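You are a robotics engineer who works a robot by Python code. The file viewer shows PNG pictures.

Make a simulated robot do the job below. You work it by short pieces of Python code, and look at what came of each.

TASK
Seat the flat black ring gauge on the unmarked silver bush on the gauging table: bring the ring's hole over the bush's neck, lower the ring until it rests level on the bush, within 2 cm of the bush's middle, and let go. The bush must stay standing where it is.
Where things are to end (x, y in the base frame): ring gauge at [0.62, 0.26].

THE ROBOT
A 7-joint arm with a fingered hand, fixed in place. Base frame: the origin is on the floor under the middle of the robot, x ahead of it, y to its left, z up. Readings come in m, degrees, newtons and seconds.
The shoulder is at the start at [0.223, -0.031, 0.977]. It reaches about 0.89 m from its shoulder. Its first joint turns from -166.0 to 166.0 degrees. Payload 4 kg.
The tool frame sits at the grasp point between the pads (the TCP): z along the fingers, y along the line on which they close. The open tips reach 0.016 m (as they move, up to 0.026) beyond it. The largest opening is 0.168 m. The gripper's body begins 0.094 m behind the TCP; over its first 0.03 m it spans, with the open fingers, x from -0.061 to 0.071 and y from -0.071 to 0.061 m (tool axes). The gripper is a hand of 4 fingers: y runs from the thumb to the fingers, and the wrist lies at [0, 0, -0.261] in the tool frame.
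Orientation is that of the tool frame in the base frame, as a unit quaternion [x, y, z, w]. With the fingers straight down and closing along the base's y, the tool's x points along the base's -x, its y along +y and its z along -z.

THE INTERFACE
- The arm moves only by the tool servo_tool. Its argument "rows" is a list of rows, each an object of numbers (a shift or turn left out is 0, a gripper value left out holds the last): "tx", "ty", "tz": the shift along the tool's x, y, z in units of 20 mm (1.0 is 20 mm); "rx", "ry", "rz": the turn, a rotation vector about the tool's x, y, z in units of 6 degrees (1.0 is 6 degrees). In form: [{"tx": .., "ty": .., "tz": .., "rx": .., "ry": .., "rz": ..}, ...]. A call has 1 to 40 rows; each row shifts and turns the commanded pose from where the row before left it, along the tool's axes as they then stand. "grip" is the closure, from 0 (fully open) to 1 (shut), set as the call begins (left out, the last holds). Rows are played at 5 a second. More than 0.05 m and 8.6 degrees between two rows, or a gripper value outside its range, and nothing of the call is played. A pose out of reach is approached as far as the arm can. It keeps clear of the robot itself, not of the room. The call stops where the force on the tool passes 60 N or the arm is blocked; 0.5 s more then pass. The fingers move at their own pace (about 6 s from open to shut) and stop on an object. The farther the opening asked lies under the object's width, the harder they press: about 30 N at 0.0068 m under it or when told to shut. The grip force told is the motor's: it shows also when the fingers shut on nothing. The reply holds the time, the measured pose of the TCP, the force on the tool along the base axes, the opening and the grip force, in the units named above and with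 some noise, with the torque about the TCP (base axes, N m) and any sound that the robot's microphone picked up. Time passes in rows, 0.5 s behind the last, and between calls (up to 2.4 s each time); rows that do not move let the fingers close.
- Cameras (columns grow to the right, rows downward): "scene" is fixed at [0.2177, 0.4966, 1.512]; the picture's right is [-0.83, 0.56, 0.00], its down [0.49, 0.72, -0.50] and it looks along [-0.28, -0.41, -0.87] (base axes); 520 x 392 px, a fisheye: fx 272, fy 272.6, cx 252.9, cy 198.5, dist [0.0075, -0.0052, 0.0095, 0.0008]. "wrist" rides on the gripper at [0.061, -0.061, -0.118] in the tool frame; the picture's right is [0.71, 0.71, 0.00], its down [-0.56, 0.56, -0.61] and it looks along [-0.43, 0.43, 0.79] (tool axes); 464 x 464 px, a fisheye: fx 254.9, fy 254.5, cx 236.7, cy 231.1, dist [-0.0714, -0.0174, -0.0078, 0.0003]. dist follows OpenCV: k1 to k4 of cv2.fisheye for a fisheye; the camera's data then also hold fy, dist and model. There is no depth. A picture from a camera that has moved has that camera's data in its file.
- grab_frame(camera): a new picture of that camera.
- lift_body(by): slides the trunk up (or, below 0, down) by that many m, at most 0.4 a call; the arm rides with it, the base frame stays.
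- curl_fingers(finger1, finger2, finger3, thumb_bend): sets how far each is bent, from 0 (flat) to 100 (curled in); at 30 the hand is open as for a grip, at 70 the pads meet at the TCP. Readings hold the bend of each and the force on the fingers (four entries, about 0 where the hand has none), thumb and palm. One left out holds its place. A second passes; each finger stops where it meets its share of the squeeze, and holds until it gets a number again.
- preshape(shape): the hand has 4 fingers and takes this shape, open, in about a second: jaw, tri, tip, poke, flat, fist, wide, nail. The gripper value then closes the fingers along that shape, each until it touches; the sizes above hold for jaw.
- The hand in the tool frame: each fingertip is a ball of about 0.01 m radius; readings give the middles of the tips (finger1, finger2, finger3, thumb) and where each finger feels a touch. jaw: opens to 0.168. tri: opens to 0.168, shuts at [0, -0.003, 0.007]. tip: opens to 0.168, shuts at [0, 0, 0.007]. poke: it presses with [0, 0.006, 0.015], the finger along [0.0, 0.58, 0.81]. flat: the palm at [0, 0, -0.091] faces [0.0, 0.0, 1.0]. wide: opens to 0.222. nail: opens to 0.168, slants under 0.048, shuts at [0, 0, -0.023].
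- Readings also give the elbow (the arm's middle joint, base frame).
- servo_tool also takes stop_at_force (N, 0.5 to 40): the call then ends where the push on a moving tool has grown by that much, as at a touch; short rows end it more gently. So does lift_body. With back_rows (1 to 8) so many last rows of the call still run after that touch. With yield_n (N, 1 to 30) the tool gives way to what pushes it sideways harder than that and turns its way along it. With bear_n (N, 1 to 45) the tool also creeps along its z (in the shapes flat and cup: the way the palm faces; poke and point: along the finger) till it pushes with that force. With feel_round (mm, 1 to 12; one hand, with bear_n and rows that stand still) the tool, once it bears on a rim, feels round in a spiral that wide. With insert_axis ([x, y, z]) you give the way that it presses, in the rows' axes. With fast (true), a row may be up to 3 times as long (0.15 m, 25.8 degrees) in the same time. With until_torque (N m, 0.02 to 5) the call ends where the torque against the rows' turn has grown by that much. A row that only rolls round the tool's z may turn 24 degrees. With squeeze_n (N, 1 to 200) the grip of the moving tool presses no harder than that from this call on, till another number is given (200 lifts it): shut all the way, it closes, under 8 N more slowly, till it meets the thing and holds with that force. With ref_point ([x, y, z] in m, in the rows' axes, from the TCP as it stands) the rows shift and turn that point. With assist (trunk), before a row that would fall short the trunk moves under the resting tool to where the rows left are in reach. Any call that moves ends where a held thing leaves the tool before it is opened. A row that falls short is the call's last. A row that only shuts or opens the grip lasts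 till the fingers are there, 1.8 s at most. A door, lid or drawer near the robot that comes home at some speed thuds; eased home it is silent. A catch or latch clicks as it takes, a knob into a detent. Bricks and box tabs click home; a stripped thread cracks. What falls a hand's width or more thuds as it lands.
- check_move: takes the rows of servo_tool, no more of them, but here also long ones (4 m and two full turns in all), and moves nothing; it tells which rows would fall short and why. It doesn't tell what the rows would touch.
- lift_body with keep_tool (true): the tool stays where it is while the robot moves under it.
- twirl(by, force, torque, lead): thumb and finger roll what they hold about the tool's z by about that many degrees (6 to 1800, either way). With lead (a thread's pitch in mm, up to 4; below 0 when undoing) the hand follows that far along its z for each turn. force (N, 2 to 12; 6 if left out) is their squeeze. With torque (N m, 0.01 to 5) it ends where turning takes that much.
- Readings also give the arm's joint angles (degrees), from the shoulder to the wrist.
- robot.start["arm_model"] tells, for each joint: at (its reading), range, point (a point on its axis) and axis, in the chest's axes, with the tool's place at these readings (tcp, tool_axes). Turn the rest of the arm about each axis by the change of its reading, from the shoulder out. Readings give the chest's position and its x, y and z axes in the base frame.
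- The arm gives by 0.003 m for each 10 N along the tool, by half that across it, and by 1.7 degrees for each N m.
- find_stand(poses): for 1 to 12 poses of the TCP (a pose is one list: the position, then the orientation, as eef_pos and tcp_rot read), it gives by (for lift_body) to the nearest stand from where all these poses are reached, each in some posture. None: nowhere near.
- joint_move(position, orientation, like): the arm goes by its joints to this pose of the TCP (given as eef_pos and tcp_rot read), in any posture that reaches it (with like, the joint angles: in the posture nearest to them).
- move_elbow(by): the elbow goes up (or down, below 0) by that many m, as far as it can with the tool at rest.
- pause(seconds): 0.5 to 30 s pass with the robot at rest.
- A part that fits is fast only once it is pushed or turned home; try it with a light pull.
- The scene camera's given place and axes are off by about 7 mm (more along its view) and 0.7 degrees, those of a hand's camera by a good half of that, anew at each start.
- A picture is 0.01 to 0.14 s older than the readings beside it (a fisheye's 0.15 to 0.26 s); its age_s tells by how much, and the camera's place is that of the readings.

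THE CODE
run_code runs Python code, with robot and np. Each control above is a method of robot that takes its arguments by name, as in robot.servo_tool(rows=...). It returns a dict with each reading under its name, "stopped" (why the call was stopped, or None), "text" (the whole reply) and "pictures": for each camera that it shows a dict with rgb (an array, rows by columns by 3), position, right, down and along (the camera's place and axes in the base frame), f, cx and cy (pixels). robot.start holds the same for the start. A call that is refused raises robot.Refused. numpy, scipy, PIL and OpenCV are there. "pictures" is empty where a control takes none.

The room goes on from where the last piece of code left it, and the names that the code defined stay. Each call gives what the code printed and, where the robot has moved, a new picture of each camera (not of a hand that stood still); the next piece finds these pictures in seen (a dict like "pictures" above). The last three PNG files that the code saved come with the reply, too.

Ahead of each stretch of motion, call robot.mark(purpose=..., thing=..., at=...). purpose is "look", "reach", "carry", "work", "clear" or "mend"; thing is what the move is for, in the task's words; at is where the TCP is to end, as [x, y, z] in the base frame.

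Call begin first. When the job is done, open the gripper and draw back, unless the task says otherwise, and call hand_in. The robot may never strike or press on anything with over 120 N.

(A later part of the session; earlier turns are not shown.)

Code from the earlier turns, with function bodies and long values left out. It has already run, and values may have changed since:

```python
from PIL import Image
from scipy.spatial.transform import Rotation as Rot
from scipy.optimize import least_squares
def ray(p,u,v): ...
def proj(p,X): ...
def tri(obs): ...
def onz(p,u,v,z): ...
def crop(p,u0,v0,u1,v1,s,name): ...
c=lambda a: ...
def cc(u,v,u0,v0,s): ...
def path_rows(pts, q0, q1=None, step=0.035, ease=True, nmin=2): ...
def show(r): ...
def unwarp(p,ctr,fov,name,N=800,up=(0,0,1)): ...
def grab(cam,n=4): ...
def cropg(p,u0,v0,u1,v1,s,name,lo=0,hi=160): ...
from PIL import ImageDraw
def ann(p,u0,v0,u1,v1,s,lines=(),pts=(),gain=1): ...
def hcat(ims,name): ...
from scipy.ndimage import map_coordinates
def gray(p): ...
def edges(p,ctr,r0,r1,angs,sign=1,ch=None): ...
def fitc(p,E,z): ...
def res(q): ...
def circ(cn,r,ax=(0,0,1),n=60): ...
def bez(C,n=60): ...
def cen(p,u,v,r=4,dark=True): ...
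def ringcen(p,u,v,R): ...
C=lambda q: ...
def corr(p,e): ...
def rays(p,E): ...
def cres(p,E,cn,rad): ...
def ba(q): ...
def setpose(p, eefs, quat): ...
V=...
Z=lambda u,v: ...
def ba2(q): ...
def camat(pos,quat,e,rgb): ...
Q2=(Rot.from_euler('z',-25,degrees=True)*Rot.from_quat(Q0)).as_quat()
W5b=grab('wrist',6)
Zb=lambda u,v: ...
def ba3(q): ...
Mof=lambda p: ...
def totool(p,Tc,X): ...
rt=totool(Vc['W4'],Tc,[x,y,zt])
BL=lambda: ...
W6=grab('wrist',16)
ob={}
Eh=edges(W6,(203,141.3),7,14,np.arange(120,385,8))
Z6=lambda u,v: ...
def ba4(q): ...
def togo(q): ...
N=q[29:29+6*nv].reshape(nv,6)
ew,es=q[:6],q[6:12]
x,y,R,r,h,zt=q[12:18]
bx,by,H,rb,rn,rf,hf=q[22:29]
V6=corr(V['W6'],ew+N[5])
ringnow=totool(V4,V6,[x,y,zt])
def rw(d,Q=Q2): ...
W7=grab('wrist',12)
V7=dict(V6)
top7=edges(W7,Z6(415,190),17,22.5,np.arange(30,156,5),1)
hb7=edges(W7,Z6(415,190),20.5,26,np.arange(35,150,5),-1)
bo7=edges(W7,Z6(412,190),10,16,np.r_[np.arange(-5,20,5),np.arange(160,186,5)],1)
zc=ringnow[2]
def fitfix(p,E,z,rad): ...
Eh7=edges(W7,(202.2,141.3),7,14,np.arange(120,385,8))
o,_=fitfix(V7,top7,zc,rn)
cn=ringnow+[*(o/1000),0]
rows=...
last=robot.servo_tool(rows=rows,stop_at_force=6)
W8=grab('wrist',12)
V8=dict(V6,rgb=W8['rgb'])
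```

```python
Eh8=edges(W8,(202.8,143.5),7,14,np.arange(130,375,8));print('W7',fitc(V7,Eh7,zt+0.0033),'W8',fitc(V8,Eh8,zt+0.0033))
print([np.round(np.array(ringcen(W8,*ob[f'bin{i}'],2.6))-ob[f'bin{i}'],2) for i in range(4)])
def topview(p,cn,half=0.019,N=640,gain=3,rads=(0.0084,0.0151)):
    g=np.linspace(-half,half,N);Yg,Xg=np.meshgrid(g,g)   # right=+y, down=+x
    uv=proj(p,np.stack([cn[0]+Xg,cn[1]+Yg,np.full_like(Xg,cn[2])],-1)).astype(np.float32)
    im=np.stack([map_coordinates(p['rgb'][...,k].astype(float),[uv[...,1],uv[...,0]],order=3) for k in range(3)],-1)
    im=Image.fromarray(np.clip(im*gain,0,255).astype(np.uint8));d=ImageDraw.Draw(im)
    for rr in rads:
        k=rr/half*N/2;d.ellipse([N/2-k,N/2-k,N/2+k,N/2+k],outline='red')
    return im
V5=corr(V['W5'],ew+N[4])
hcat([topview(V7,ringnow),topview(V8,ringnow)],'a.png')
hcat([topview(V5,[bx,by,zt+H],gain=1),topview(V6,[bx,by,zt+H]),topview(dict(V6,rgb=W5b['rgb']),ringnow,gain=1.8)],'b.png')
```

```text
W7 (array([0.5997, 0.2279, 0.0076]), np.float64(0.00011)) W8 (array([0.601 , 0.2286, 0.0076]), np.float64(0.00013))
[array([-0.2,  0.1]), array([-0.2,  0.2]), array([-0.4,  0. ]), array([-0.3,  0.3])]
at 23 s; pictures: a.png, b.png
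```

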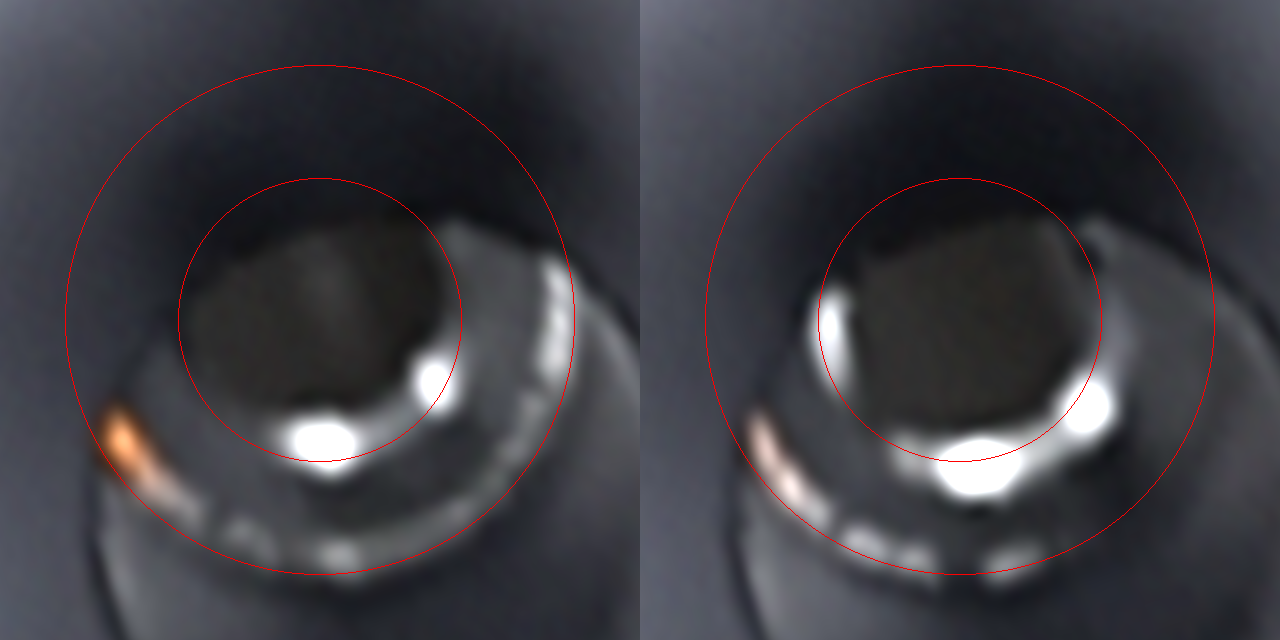

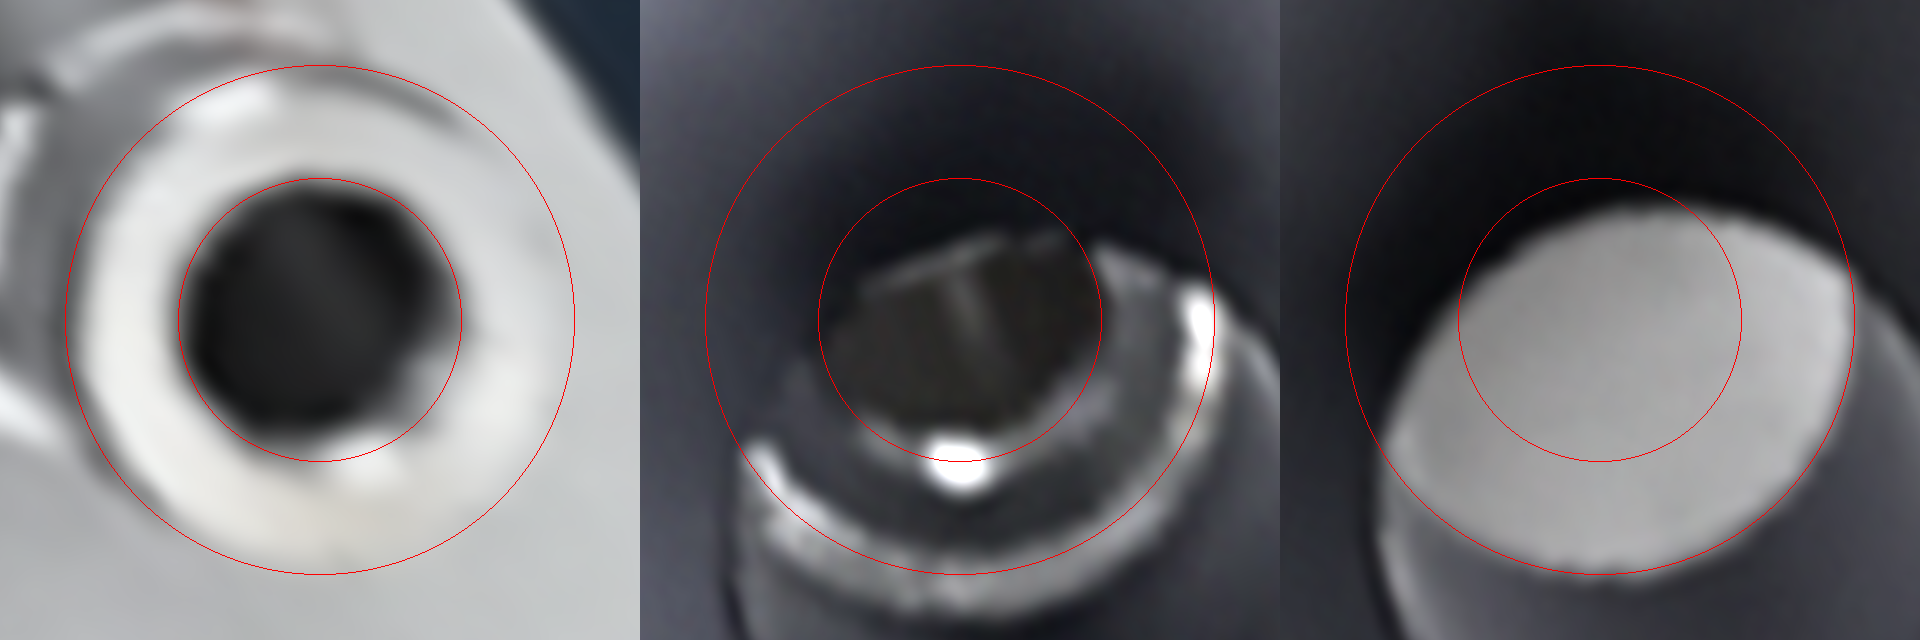

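```python
rows=[rw([0,0.0001,0.0013]),rw([-0.0001,0.0006,0])]+[rw([0,0,-0.0006])]*7+[rw([0,0,-0.002])]*6+[rw([0,0,-0.001])]*8
robot.mark(purpose='carry',thing='ring gauge',at=[0.623,0.265,0.977])
last=robot.servo_tool(rows=rows,stop_at_force=8)
print(last['text'])
W9=grab('wrist',12);l9=last;V9=dict(V6,rgb=W9['rgb'])
Eh9=edges(W9,(202.2,143),7,14,np.arange(130,375,8));print('W9',fitc(V9,Eh9,zt+0.0033))
hcat([topview(V9,ringnow),ann(W9,110,110,350,290,4)],'a.png')
```

```text
time_s: 25.7
eef_pos: [0.623, 0.2641, 0.9958]
tcp_rot: [0.215, 0.977, 0.0, -0.001]
force: [-0.1, 0.6, -4.3]
wrist_torque: [0.06, 0.0, -0.02]
grip_width: 0.0783
finger_force: 28.3
shape: jaw
bend: [52.0, 54.0, 53.0, 50.0]
finger forces: [26.5, 25.9, 25.9, 0.0, 27.0, 0.0]
fingertips: [[0.0469, -0.0003, 0.0059], [0.0001, 0.043, 0.0072], [-0.0466, 0.0005, 0.0058], [-0.0002, -0.0502, 0.006]]
touch: [[0.041, -0.0004, 0.0064], [0.0003, 0.0371, 0.0068], [-0.0407, 0.0008, 0.0061], [-0.0001, -0.0442, 0.0055]]
joint angles: [-3.9, -28.6, 35.5, 60.2, 0.1, 84.2, -32.7]
elbow: [0.3814, 0.1084, 1.25]
joints allow a turn about the tool's z of: [210.0, -190.0]
trunk travel left (down, up): [-0.541, 0.049]
chest position: [0.0007, 0.0003, 1.0567]
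chest axes: [[1.0, 0.0, -0.0003], [0.0, 1.0, -0.0003], [0.0003, 0.0003, 1.0]]
stopped in row 11: the force on the tool changed by as much as was asked; the commanded pose now lies on the row's line, as far along as the tool got
W9 (array([0.601 , 0.2281, 0.0076]), np.float64(0.00012))
at 26 s; pictures: scene, wrist, a.png
```

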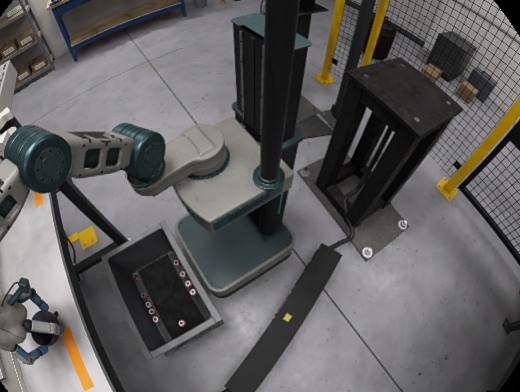

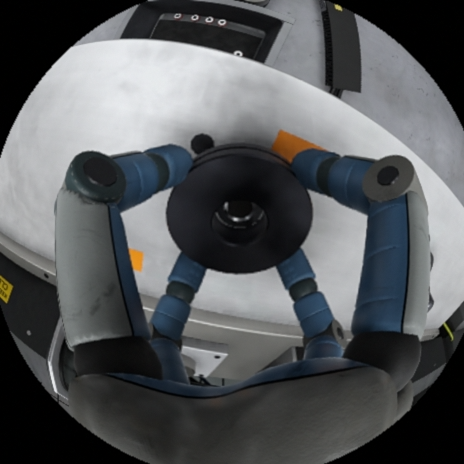

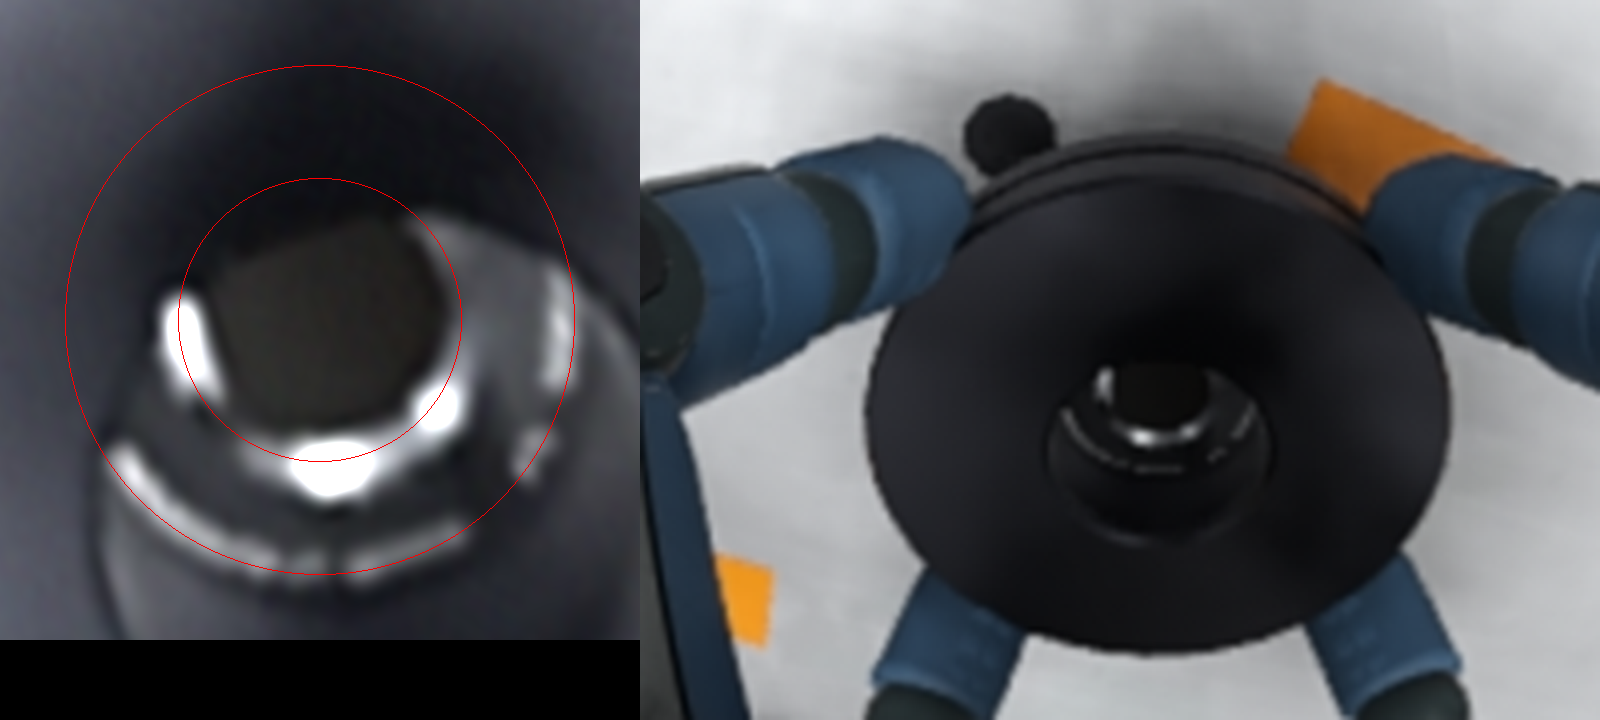

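```python
robot.mark(purpose='work',thing='ring gauge',at=[0.623,0.2645,0.977])
last=robot.servo_tool(rows=[dict(tx=0)]*5,bear_n=12,feel_round=2)
print(last['text'])
W10=grab('wrist',12);l10=last;V10=dict(V6,rgb=W10['rgb'])
hcat([topview(V10,ringnow),ann(W10,110,110,350,290,4)],'a.png')
```

```text
time_s: 42.9
eef_pos: [0.6229, 0.2651, 0.9955]
tcp_rot: [0.215, 0.977, 0.0, -0.001]
force: [1.2, 0.6, -4.3]
mean force: [0.36, 0.24, -1.66]
wrist_torque: [0.06, 0.04, -0.04]
grip_width: 0.0783
finger_force: 28.0
shape: jaw
bend: [52.0, 54.0, 53.0, 50.0]
finger forces: [27.2, 24.1, 25.6, 0.0, 27.1, 0.0]
fingertips: [[0.0469, -0.0003, 0.0059], [-0.0001, 0.042, 0.0064], [-0.0466, 0.0005, 0.0058], [-0.0002, -0.0502, 0.006]]
touch: [[0.0404, 0.0, 0.0064], [0.0, 0.0381, 0.0067], [-0.0396, -0.0004, 0.0066], [-0.0012, -0.044, 0.0066]]
joint angles: [-4.8, -27.5, 35.4, 60.4, 0.4, 84.2, -33.2]
elbow: [0.3809, 0.111, 1.2508]
joints allow a turn about the tool's z of: [210.0, -190.0]
the tool went since the first touch: [0.0008, -0.0002, 0.0002]
trunk travel left (down, up): [-0.541, 0.049]
chest position: [0.0008, 0.0003, 1.0567]
chest axes: [[1.0, 0.0001, -0.0004], [-0.0001, 1.0, -0.0003], [0.0004, 0.0003, 1.0]]
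at 43 s; pictures: scene, wrist, a.png
```

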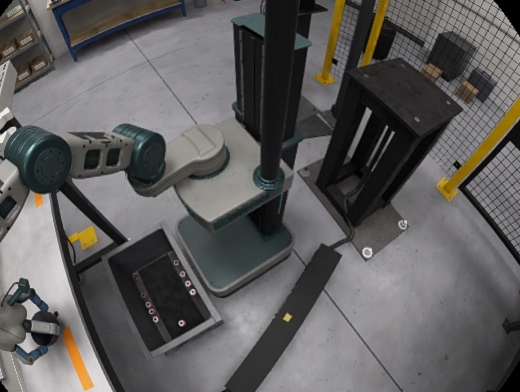

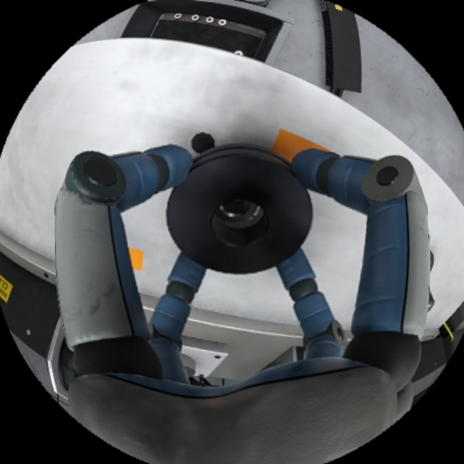

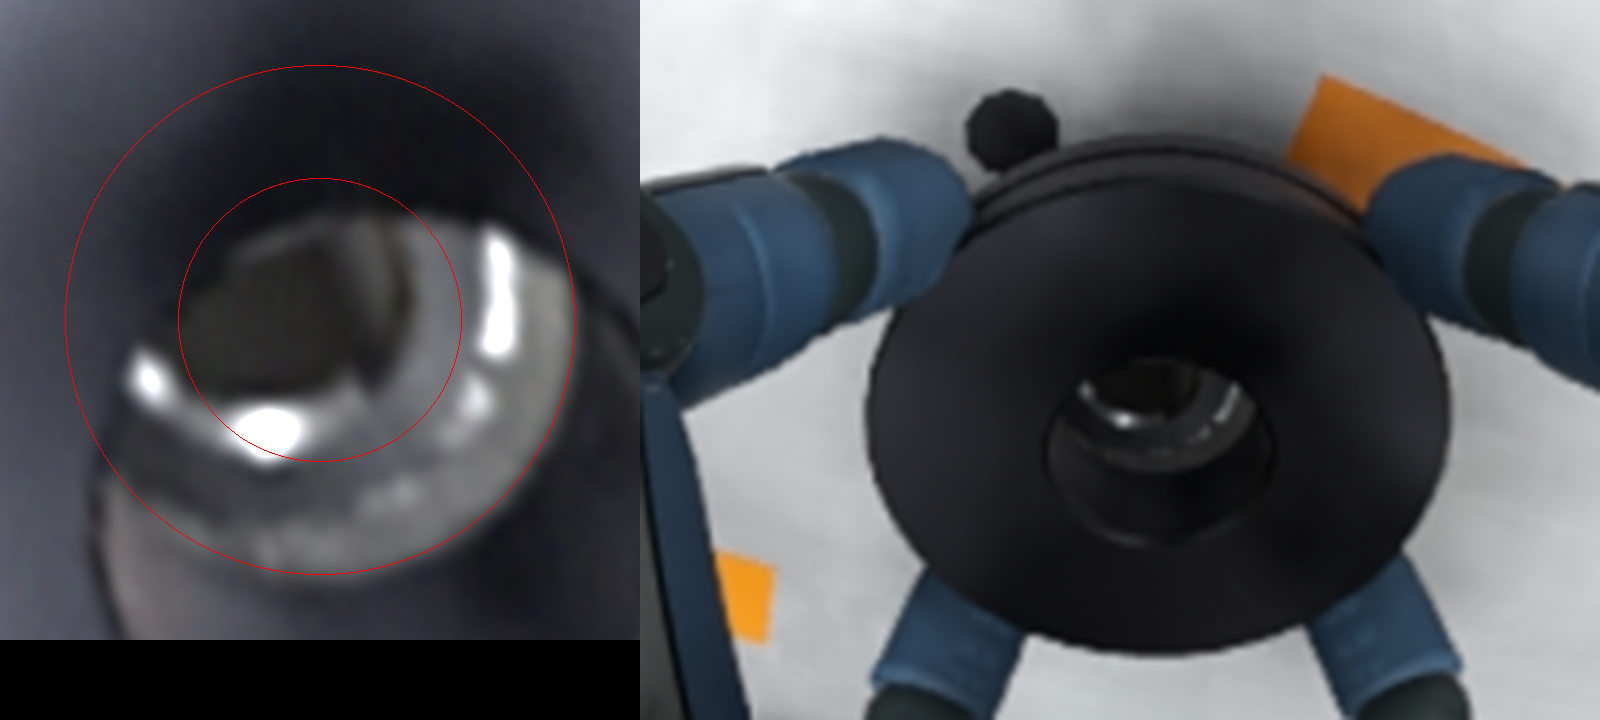

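```python
Eh10=edges(W10,(202.7,142),7,14,np.arange(130,375,8));print('W10',fitc(V10,Eh10,zt+0.0033))
rows=[rw([0,0,0.002]),rw([-0.001,-0.0019,0.0003]),rw([-0.001,-0.0018,-0.0003])]+[rw([0,0,-0.0007])]*7
robot.mark(purpose='mend',thing='ring gauge',at=[0.6215,0.261,0.9955])
last=robot.servo_tool(rows=rows,stop_at_force=7)
print(last['text'])
W11=grab('wrist',12);l11=last;V11=dict(V6,rgb=W11['rgb'])
hcat([topview(V11,ringnow),ann(W11,110,110,350,290,4)],'a.png')
```

```text
W10 (array([0.6   , 0.2282, 0.0076]), np.float64(0.00013))
time_s: 45.5
eef_pos: [0.6211, 0.2603, 0.9953]
tcp_rot: [0.215, 0.977, 0.0, -0.001]
force: [-0.8, -0.5, -4.2]
wrist_torque: [0.05, 0.05, 0.03]
grip_width: 0.0783
finger_force: 28.1
shape: jaw
bend: [52.0, 54.0, 53.0, 50.0]
finger forces: [27.2, 23.9, 25.4, 0.1, 27.1, 0.1]
fingertips: [[0.0469, -0.0003, 0.0059], [-0.0001, 0.042, 0.0064], [-0.0466, 0.0005, 0.0058], [-0.0002, -0.0502, 0.006]]
touch: [[0.0411, 0.0001, 0.0063], [0.0006, 0.037, 0.0064], [-0.0396, 0.0001, 0.0054], [-0.0002, -0.0438, 0.0061]]
joint angles: [-4.2, -28.0, 34.5, 61.8, 0.2, 83.6, -33.1]
elbow: [0.3788, 0.1081, 1.2527]
joints allow a turn about the tool's z of: [210.0, -190.0]
trunk travel left (down, up): [-0.541, 0.049]
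chest position: [0.0007, 0.0002, 1.0567]
chest axes: [[1.0, 0.0, -0.0003], [0.0, 1.0, -0.0002], [0.0003, 0.0002, 1.0]]
stopped in row 10: the force on the tool changed by as much as was asked; the commanded pose now lies on the row's line, as far along as the tool got
at 45 s; pictures: scene, wrist, a.png
```

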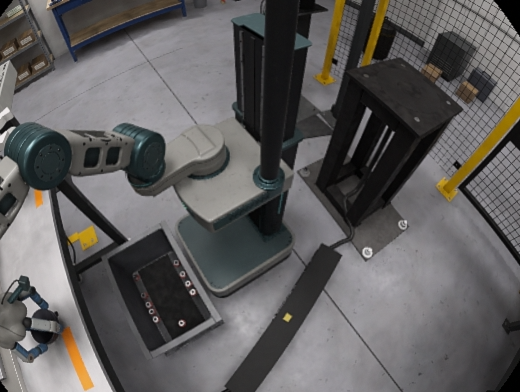

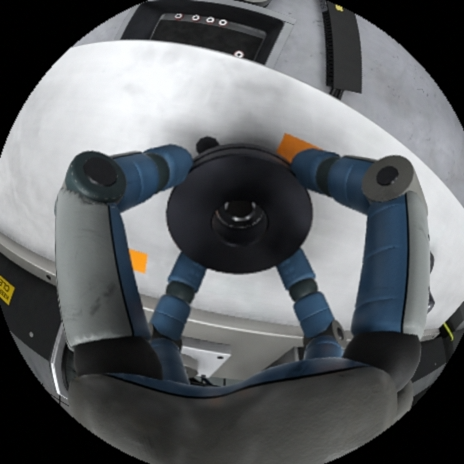

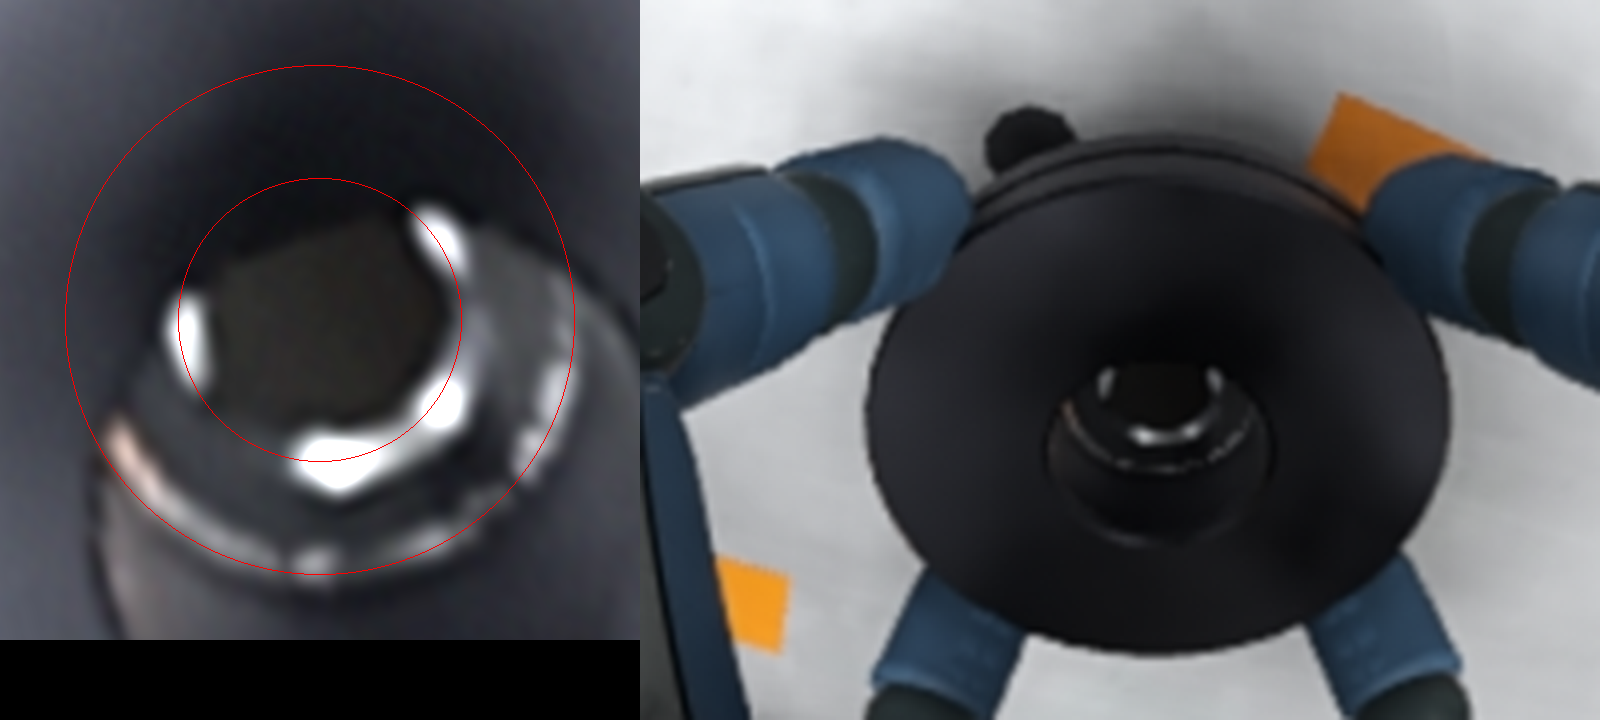

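```python
robot.mark(purpose='carry',thing='ring gauge',at=[0.6212,0.2605,0.995])
last=robot.servo_tool(rows=[rw([0,0,-0.0011]),dict(tx=0),dict(tx=0)])
print(last['eef_pos'],last['force'],last.get('mean force'),last['wrist_torque'])
if abs(last['mean force'][2])<2.5:
    robot.mark(purpose='clear',thing='ring gauge',at=[0.6212,0.2605,0.995])
    last=robot.servo_tool(rows=[dict(tx=0)],grip=0.40)
    print(last['text'])
W12=grab('wrist',12);l12=last;V12=dict(V6,rgb=W12['rgb'])
hcat([topview(V12,ringnow),ann(V12,110,110,350,290,4,[(circ(ringnow+[0,0,z],R),'red') for z in (0,h)])],'a.png')
```

```text
[0.6211, 0.2602, 0.9952] [-0.8, 0.4, -3.3] [-0.29, 0.46, -2.68] [0.03, 0.02, 0.0]
at 47 s; pictures: scene, wrist, a.png
```

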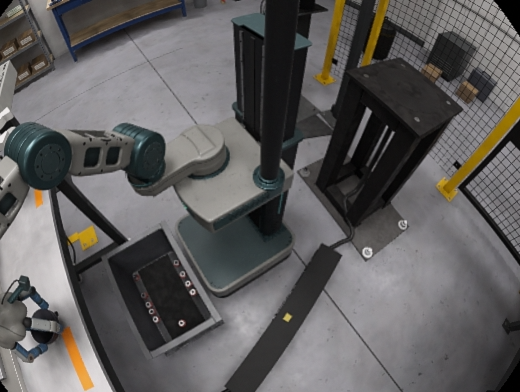

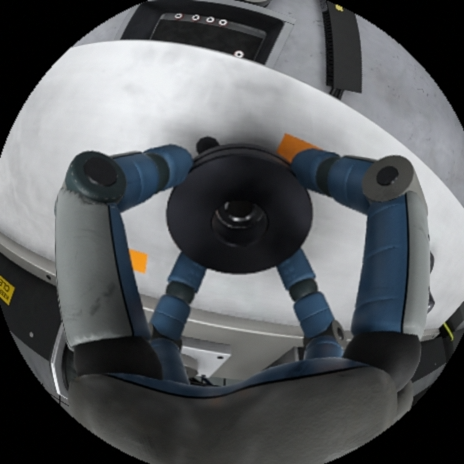

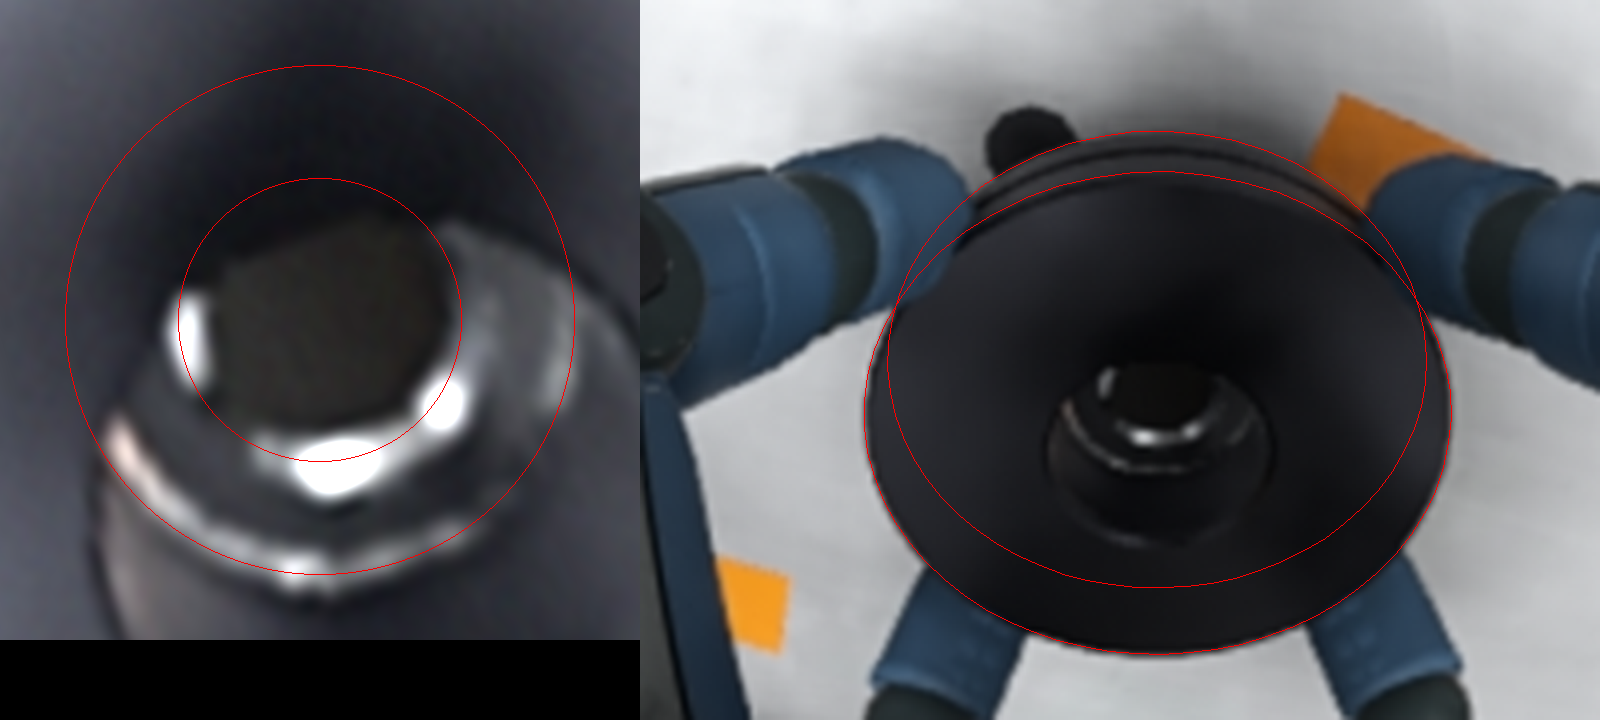

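```python
last=robot.servo_tool(rows=[rw([0,0,-0.0009])])
print(last['eef_pos'],last['force'],last['wrist_torque'])
robot.mark(purpose='clear',thing='ring gauge',at=[0.6212,0.2605,0.994])
last=robot.servo_tool(rows=[dict(tx=0)],grip=0.38)
print(last['text'])
W12=grab('wrist',12);l12=last;V12=dict(V6,rgb=W12['rgb'])
hcat([topview(V12,ringnow),ann(V12,110,110,350,290,4,[(circ(ringnow+[0,0,z],R),'red') for z in (0,h)])],'a.png')
```

```text
[0.6212, 0.2603, 0.9951] [-0.7, 0.4, -1.1] [0.08, 0.07, 0.0]
time_s: 49.0
eef_pos: [0.6215, 0.2606, 0.9951]
tcp_rot: [0.215, 0.977, 0.0, 0.0]
force: [-0.1, -0.3, 1.0]
mean force: [-0.15, -0.19, -0.86]
wrist_torque: [-0.02, -0.04, 0.01]
grip_width: 0.1044
finger_force: 0.1
shape: jaw
bend: [45.0, 45.0, 45.0, 45.0]
finger forces: [0.1, 0.0, 0.1, 0.1, 0.0, 0.0]
fingertips: [[0.0614, 0.0, 0.0067], [0.0, 0.0617, 0.0076], [-0.0613, 0.0005, 0.0054], [-0.0002, -0.0617, 0.0062]]
joint angles: [-4.3, -28.0, 34.6, 61.7, 0.8, 83.6, -33.6]
elbow: [0.3752, 0.1076, 1.2516]
joints allow a turn about the tool's z of: [210.0, -190.0]
trunk travel left (down, up): [-0.541, 0.049]
chest position: [0.0005, 0.0001, 1.0568]
chest axes: [[1.0, 0.0, -0.0001], [0.0, 1.0, -0.0001], [0.0001, 0.0001, 1.0]]
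at 49 s; pictures: scene, wrist, a.png
```

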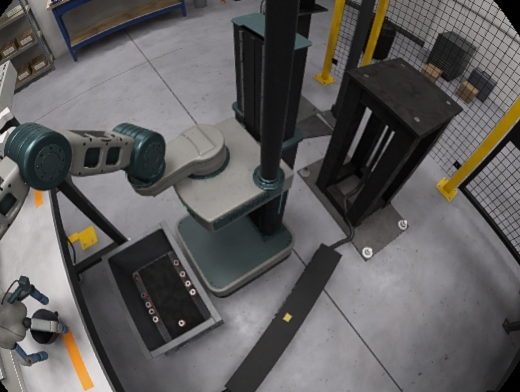

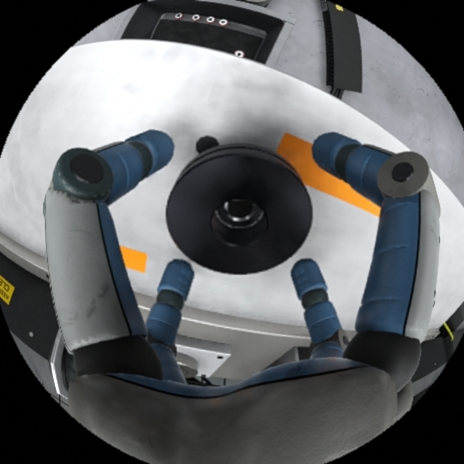

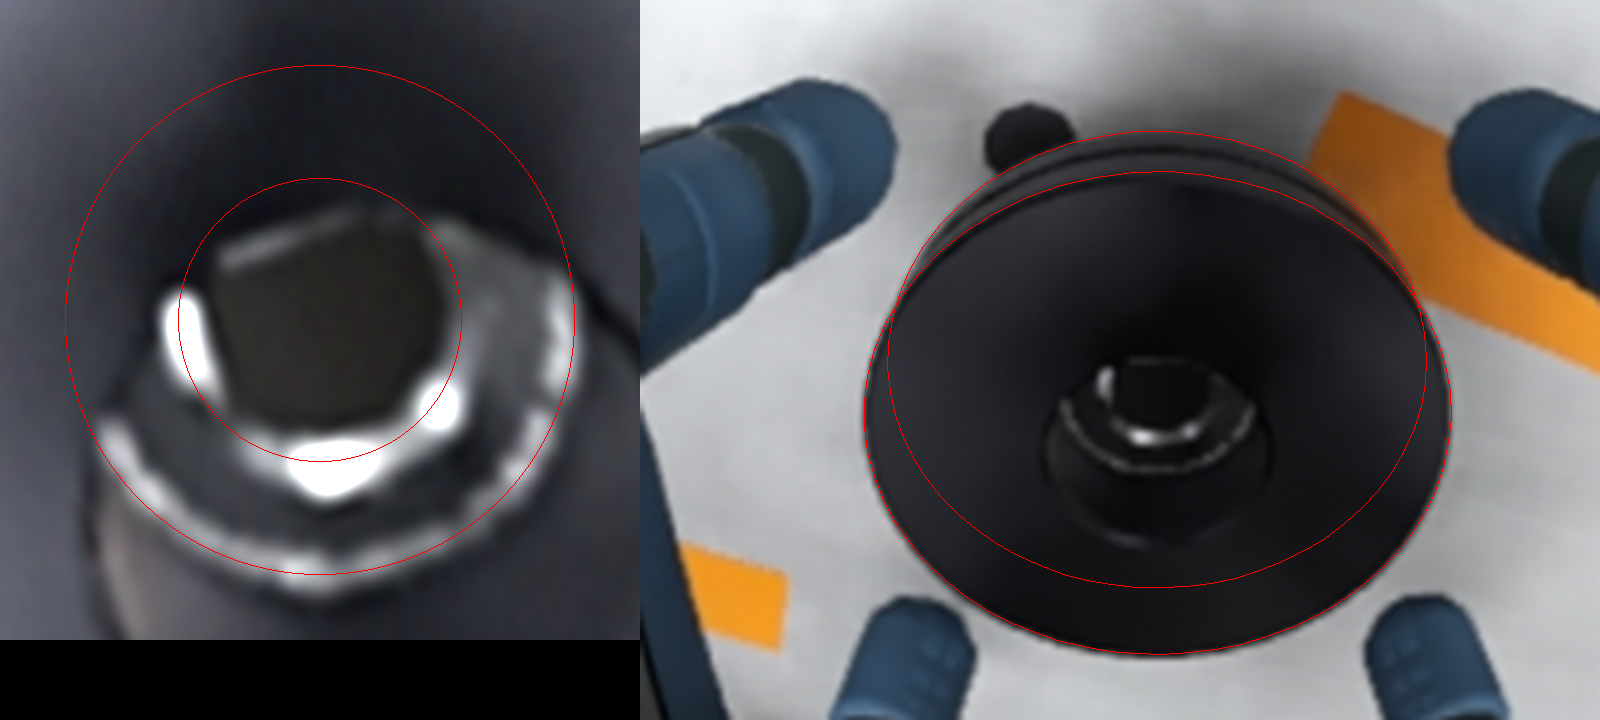

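```python
cur=np.array(last['eef_pos']);tgt=np.array([0.565,0.235,1.12])
rows=path_rows(bez([cur,cur+[0,0,0.06],cur+[-0.01,-0.005,0.1],tgt]),Q2,step=0.028)
robot.mark(purpose='clear',thing='ring gauge',at=tgt.tolist())
last=robot.servo_tool(rows=rows,grip=0.0)
show(last)
W13=grab('wrist',6);S13=grab('scene',4)
V13=corr(setpose(W13,[last['eef_pos']],last['tcp_rot']),ew);Sc=corr(S13,es)
cn=np.array(l12['eef_pos'])+Rot.from_quat(Q2).apply(rt);print('ring',cn)
L=[(circ(cn+[0,0,z],R),'red') for z in (0,h)]
hcat([ann(V13,170,150,320,290,6,L),ann(Sc,10,295,85,365,12,L)],'a.png')
```

```text
stopped None
time_s 51.4
eef_pos [0.5643, 0.2339, 1.1192]
tcp_rot [0.215, 0.977, 0.0, 0.0]
force [0.7, 0.6, -0.2]
wrist_torque [-0.02, 0.02, 0.03]
grip_width 0.1669
finger_force 0.1
bend [30.0, 30.0, 30.0, 31.0]
finger forces [0.1, 0.1, 0.1, 0.0, 0.0, 0.0]
fingertips [[0.0932, -0.0002, 0.0074], [0.0003, 0.0934, 0.0068], [-0.094, -0.0006, 0.006], [0.0002, -0.0933, 0.006]]
joint angles [-18.7, -8.8, 18.1, 62.1, -0.5, 99.8, -37.1]
elbow [0.3211, 0.1073, 1.2946]
ring [0.6198 0.2576 0.9784]
at 51 s; pictures: scene, wrist, a.png
```

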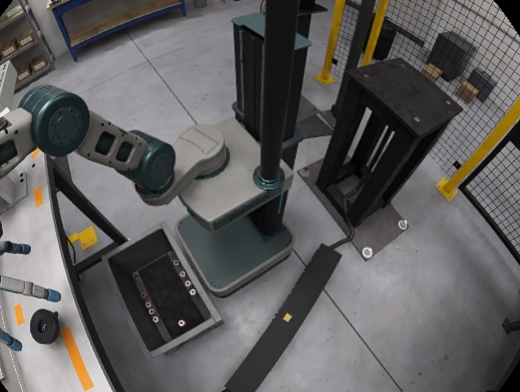

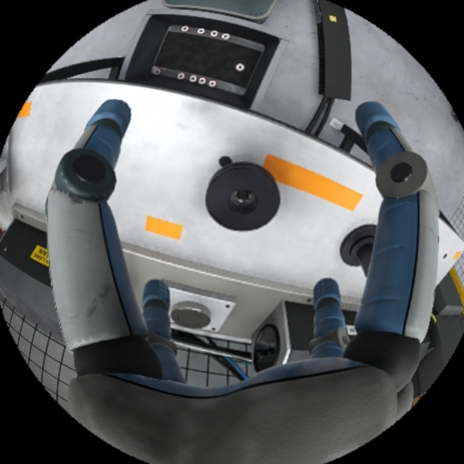

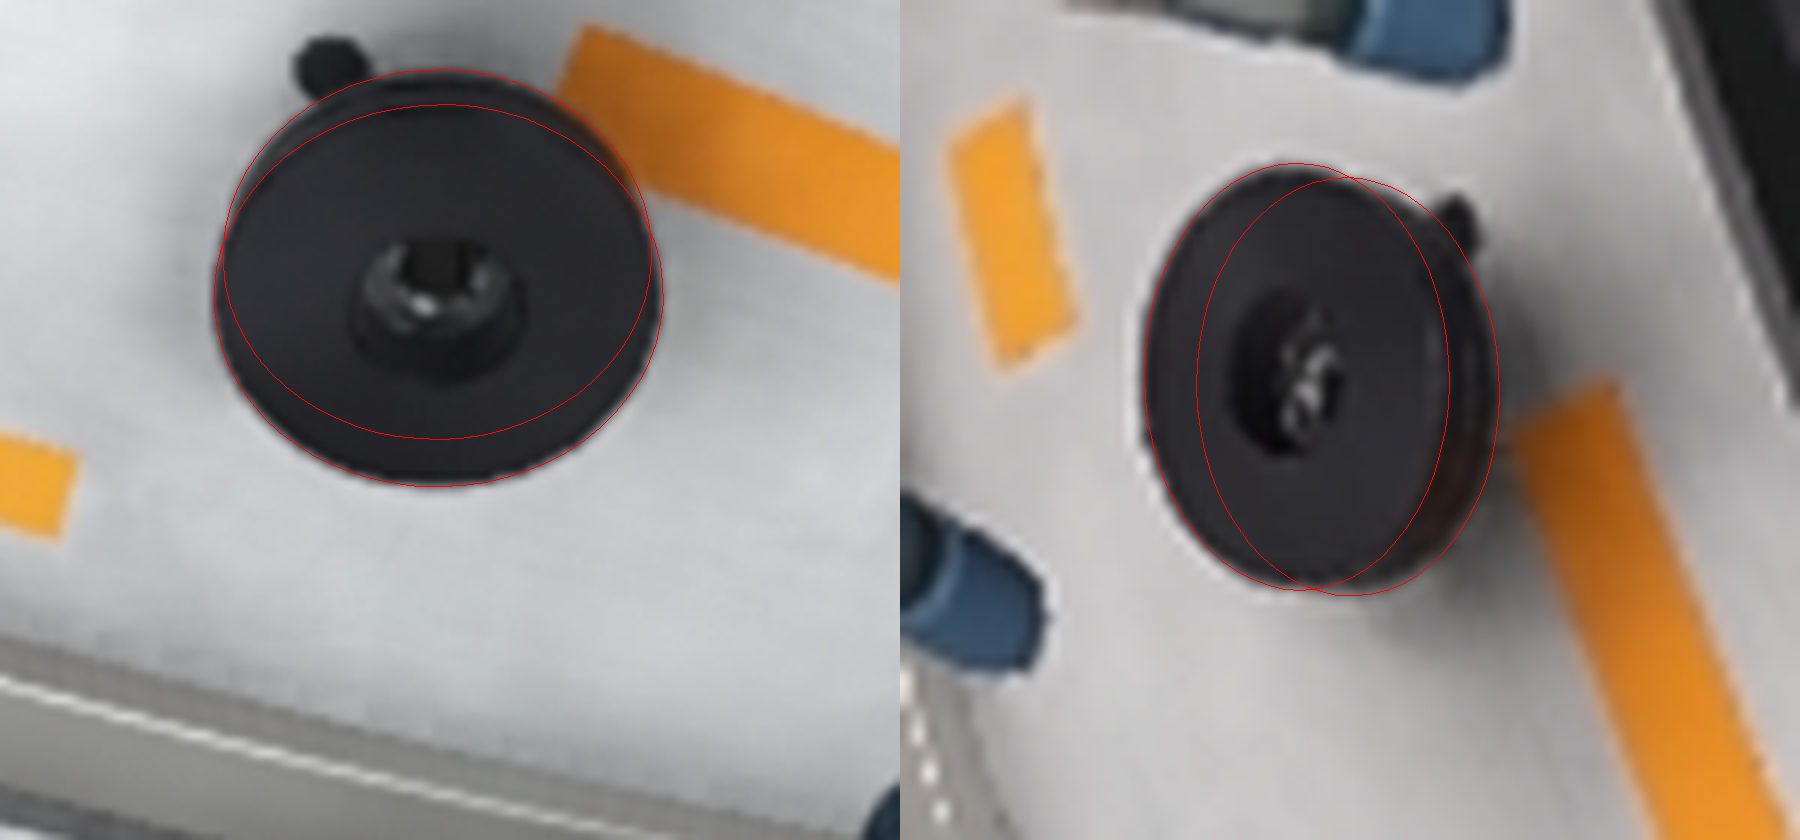

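Request:
hand_in()

```text
Handed in.
```

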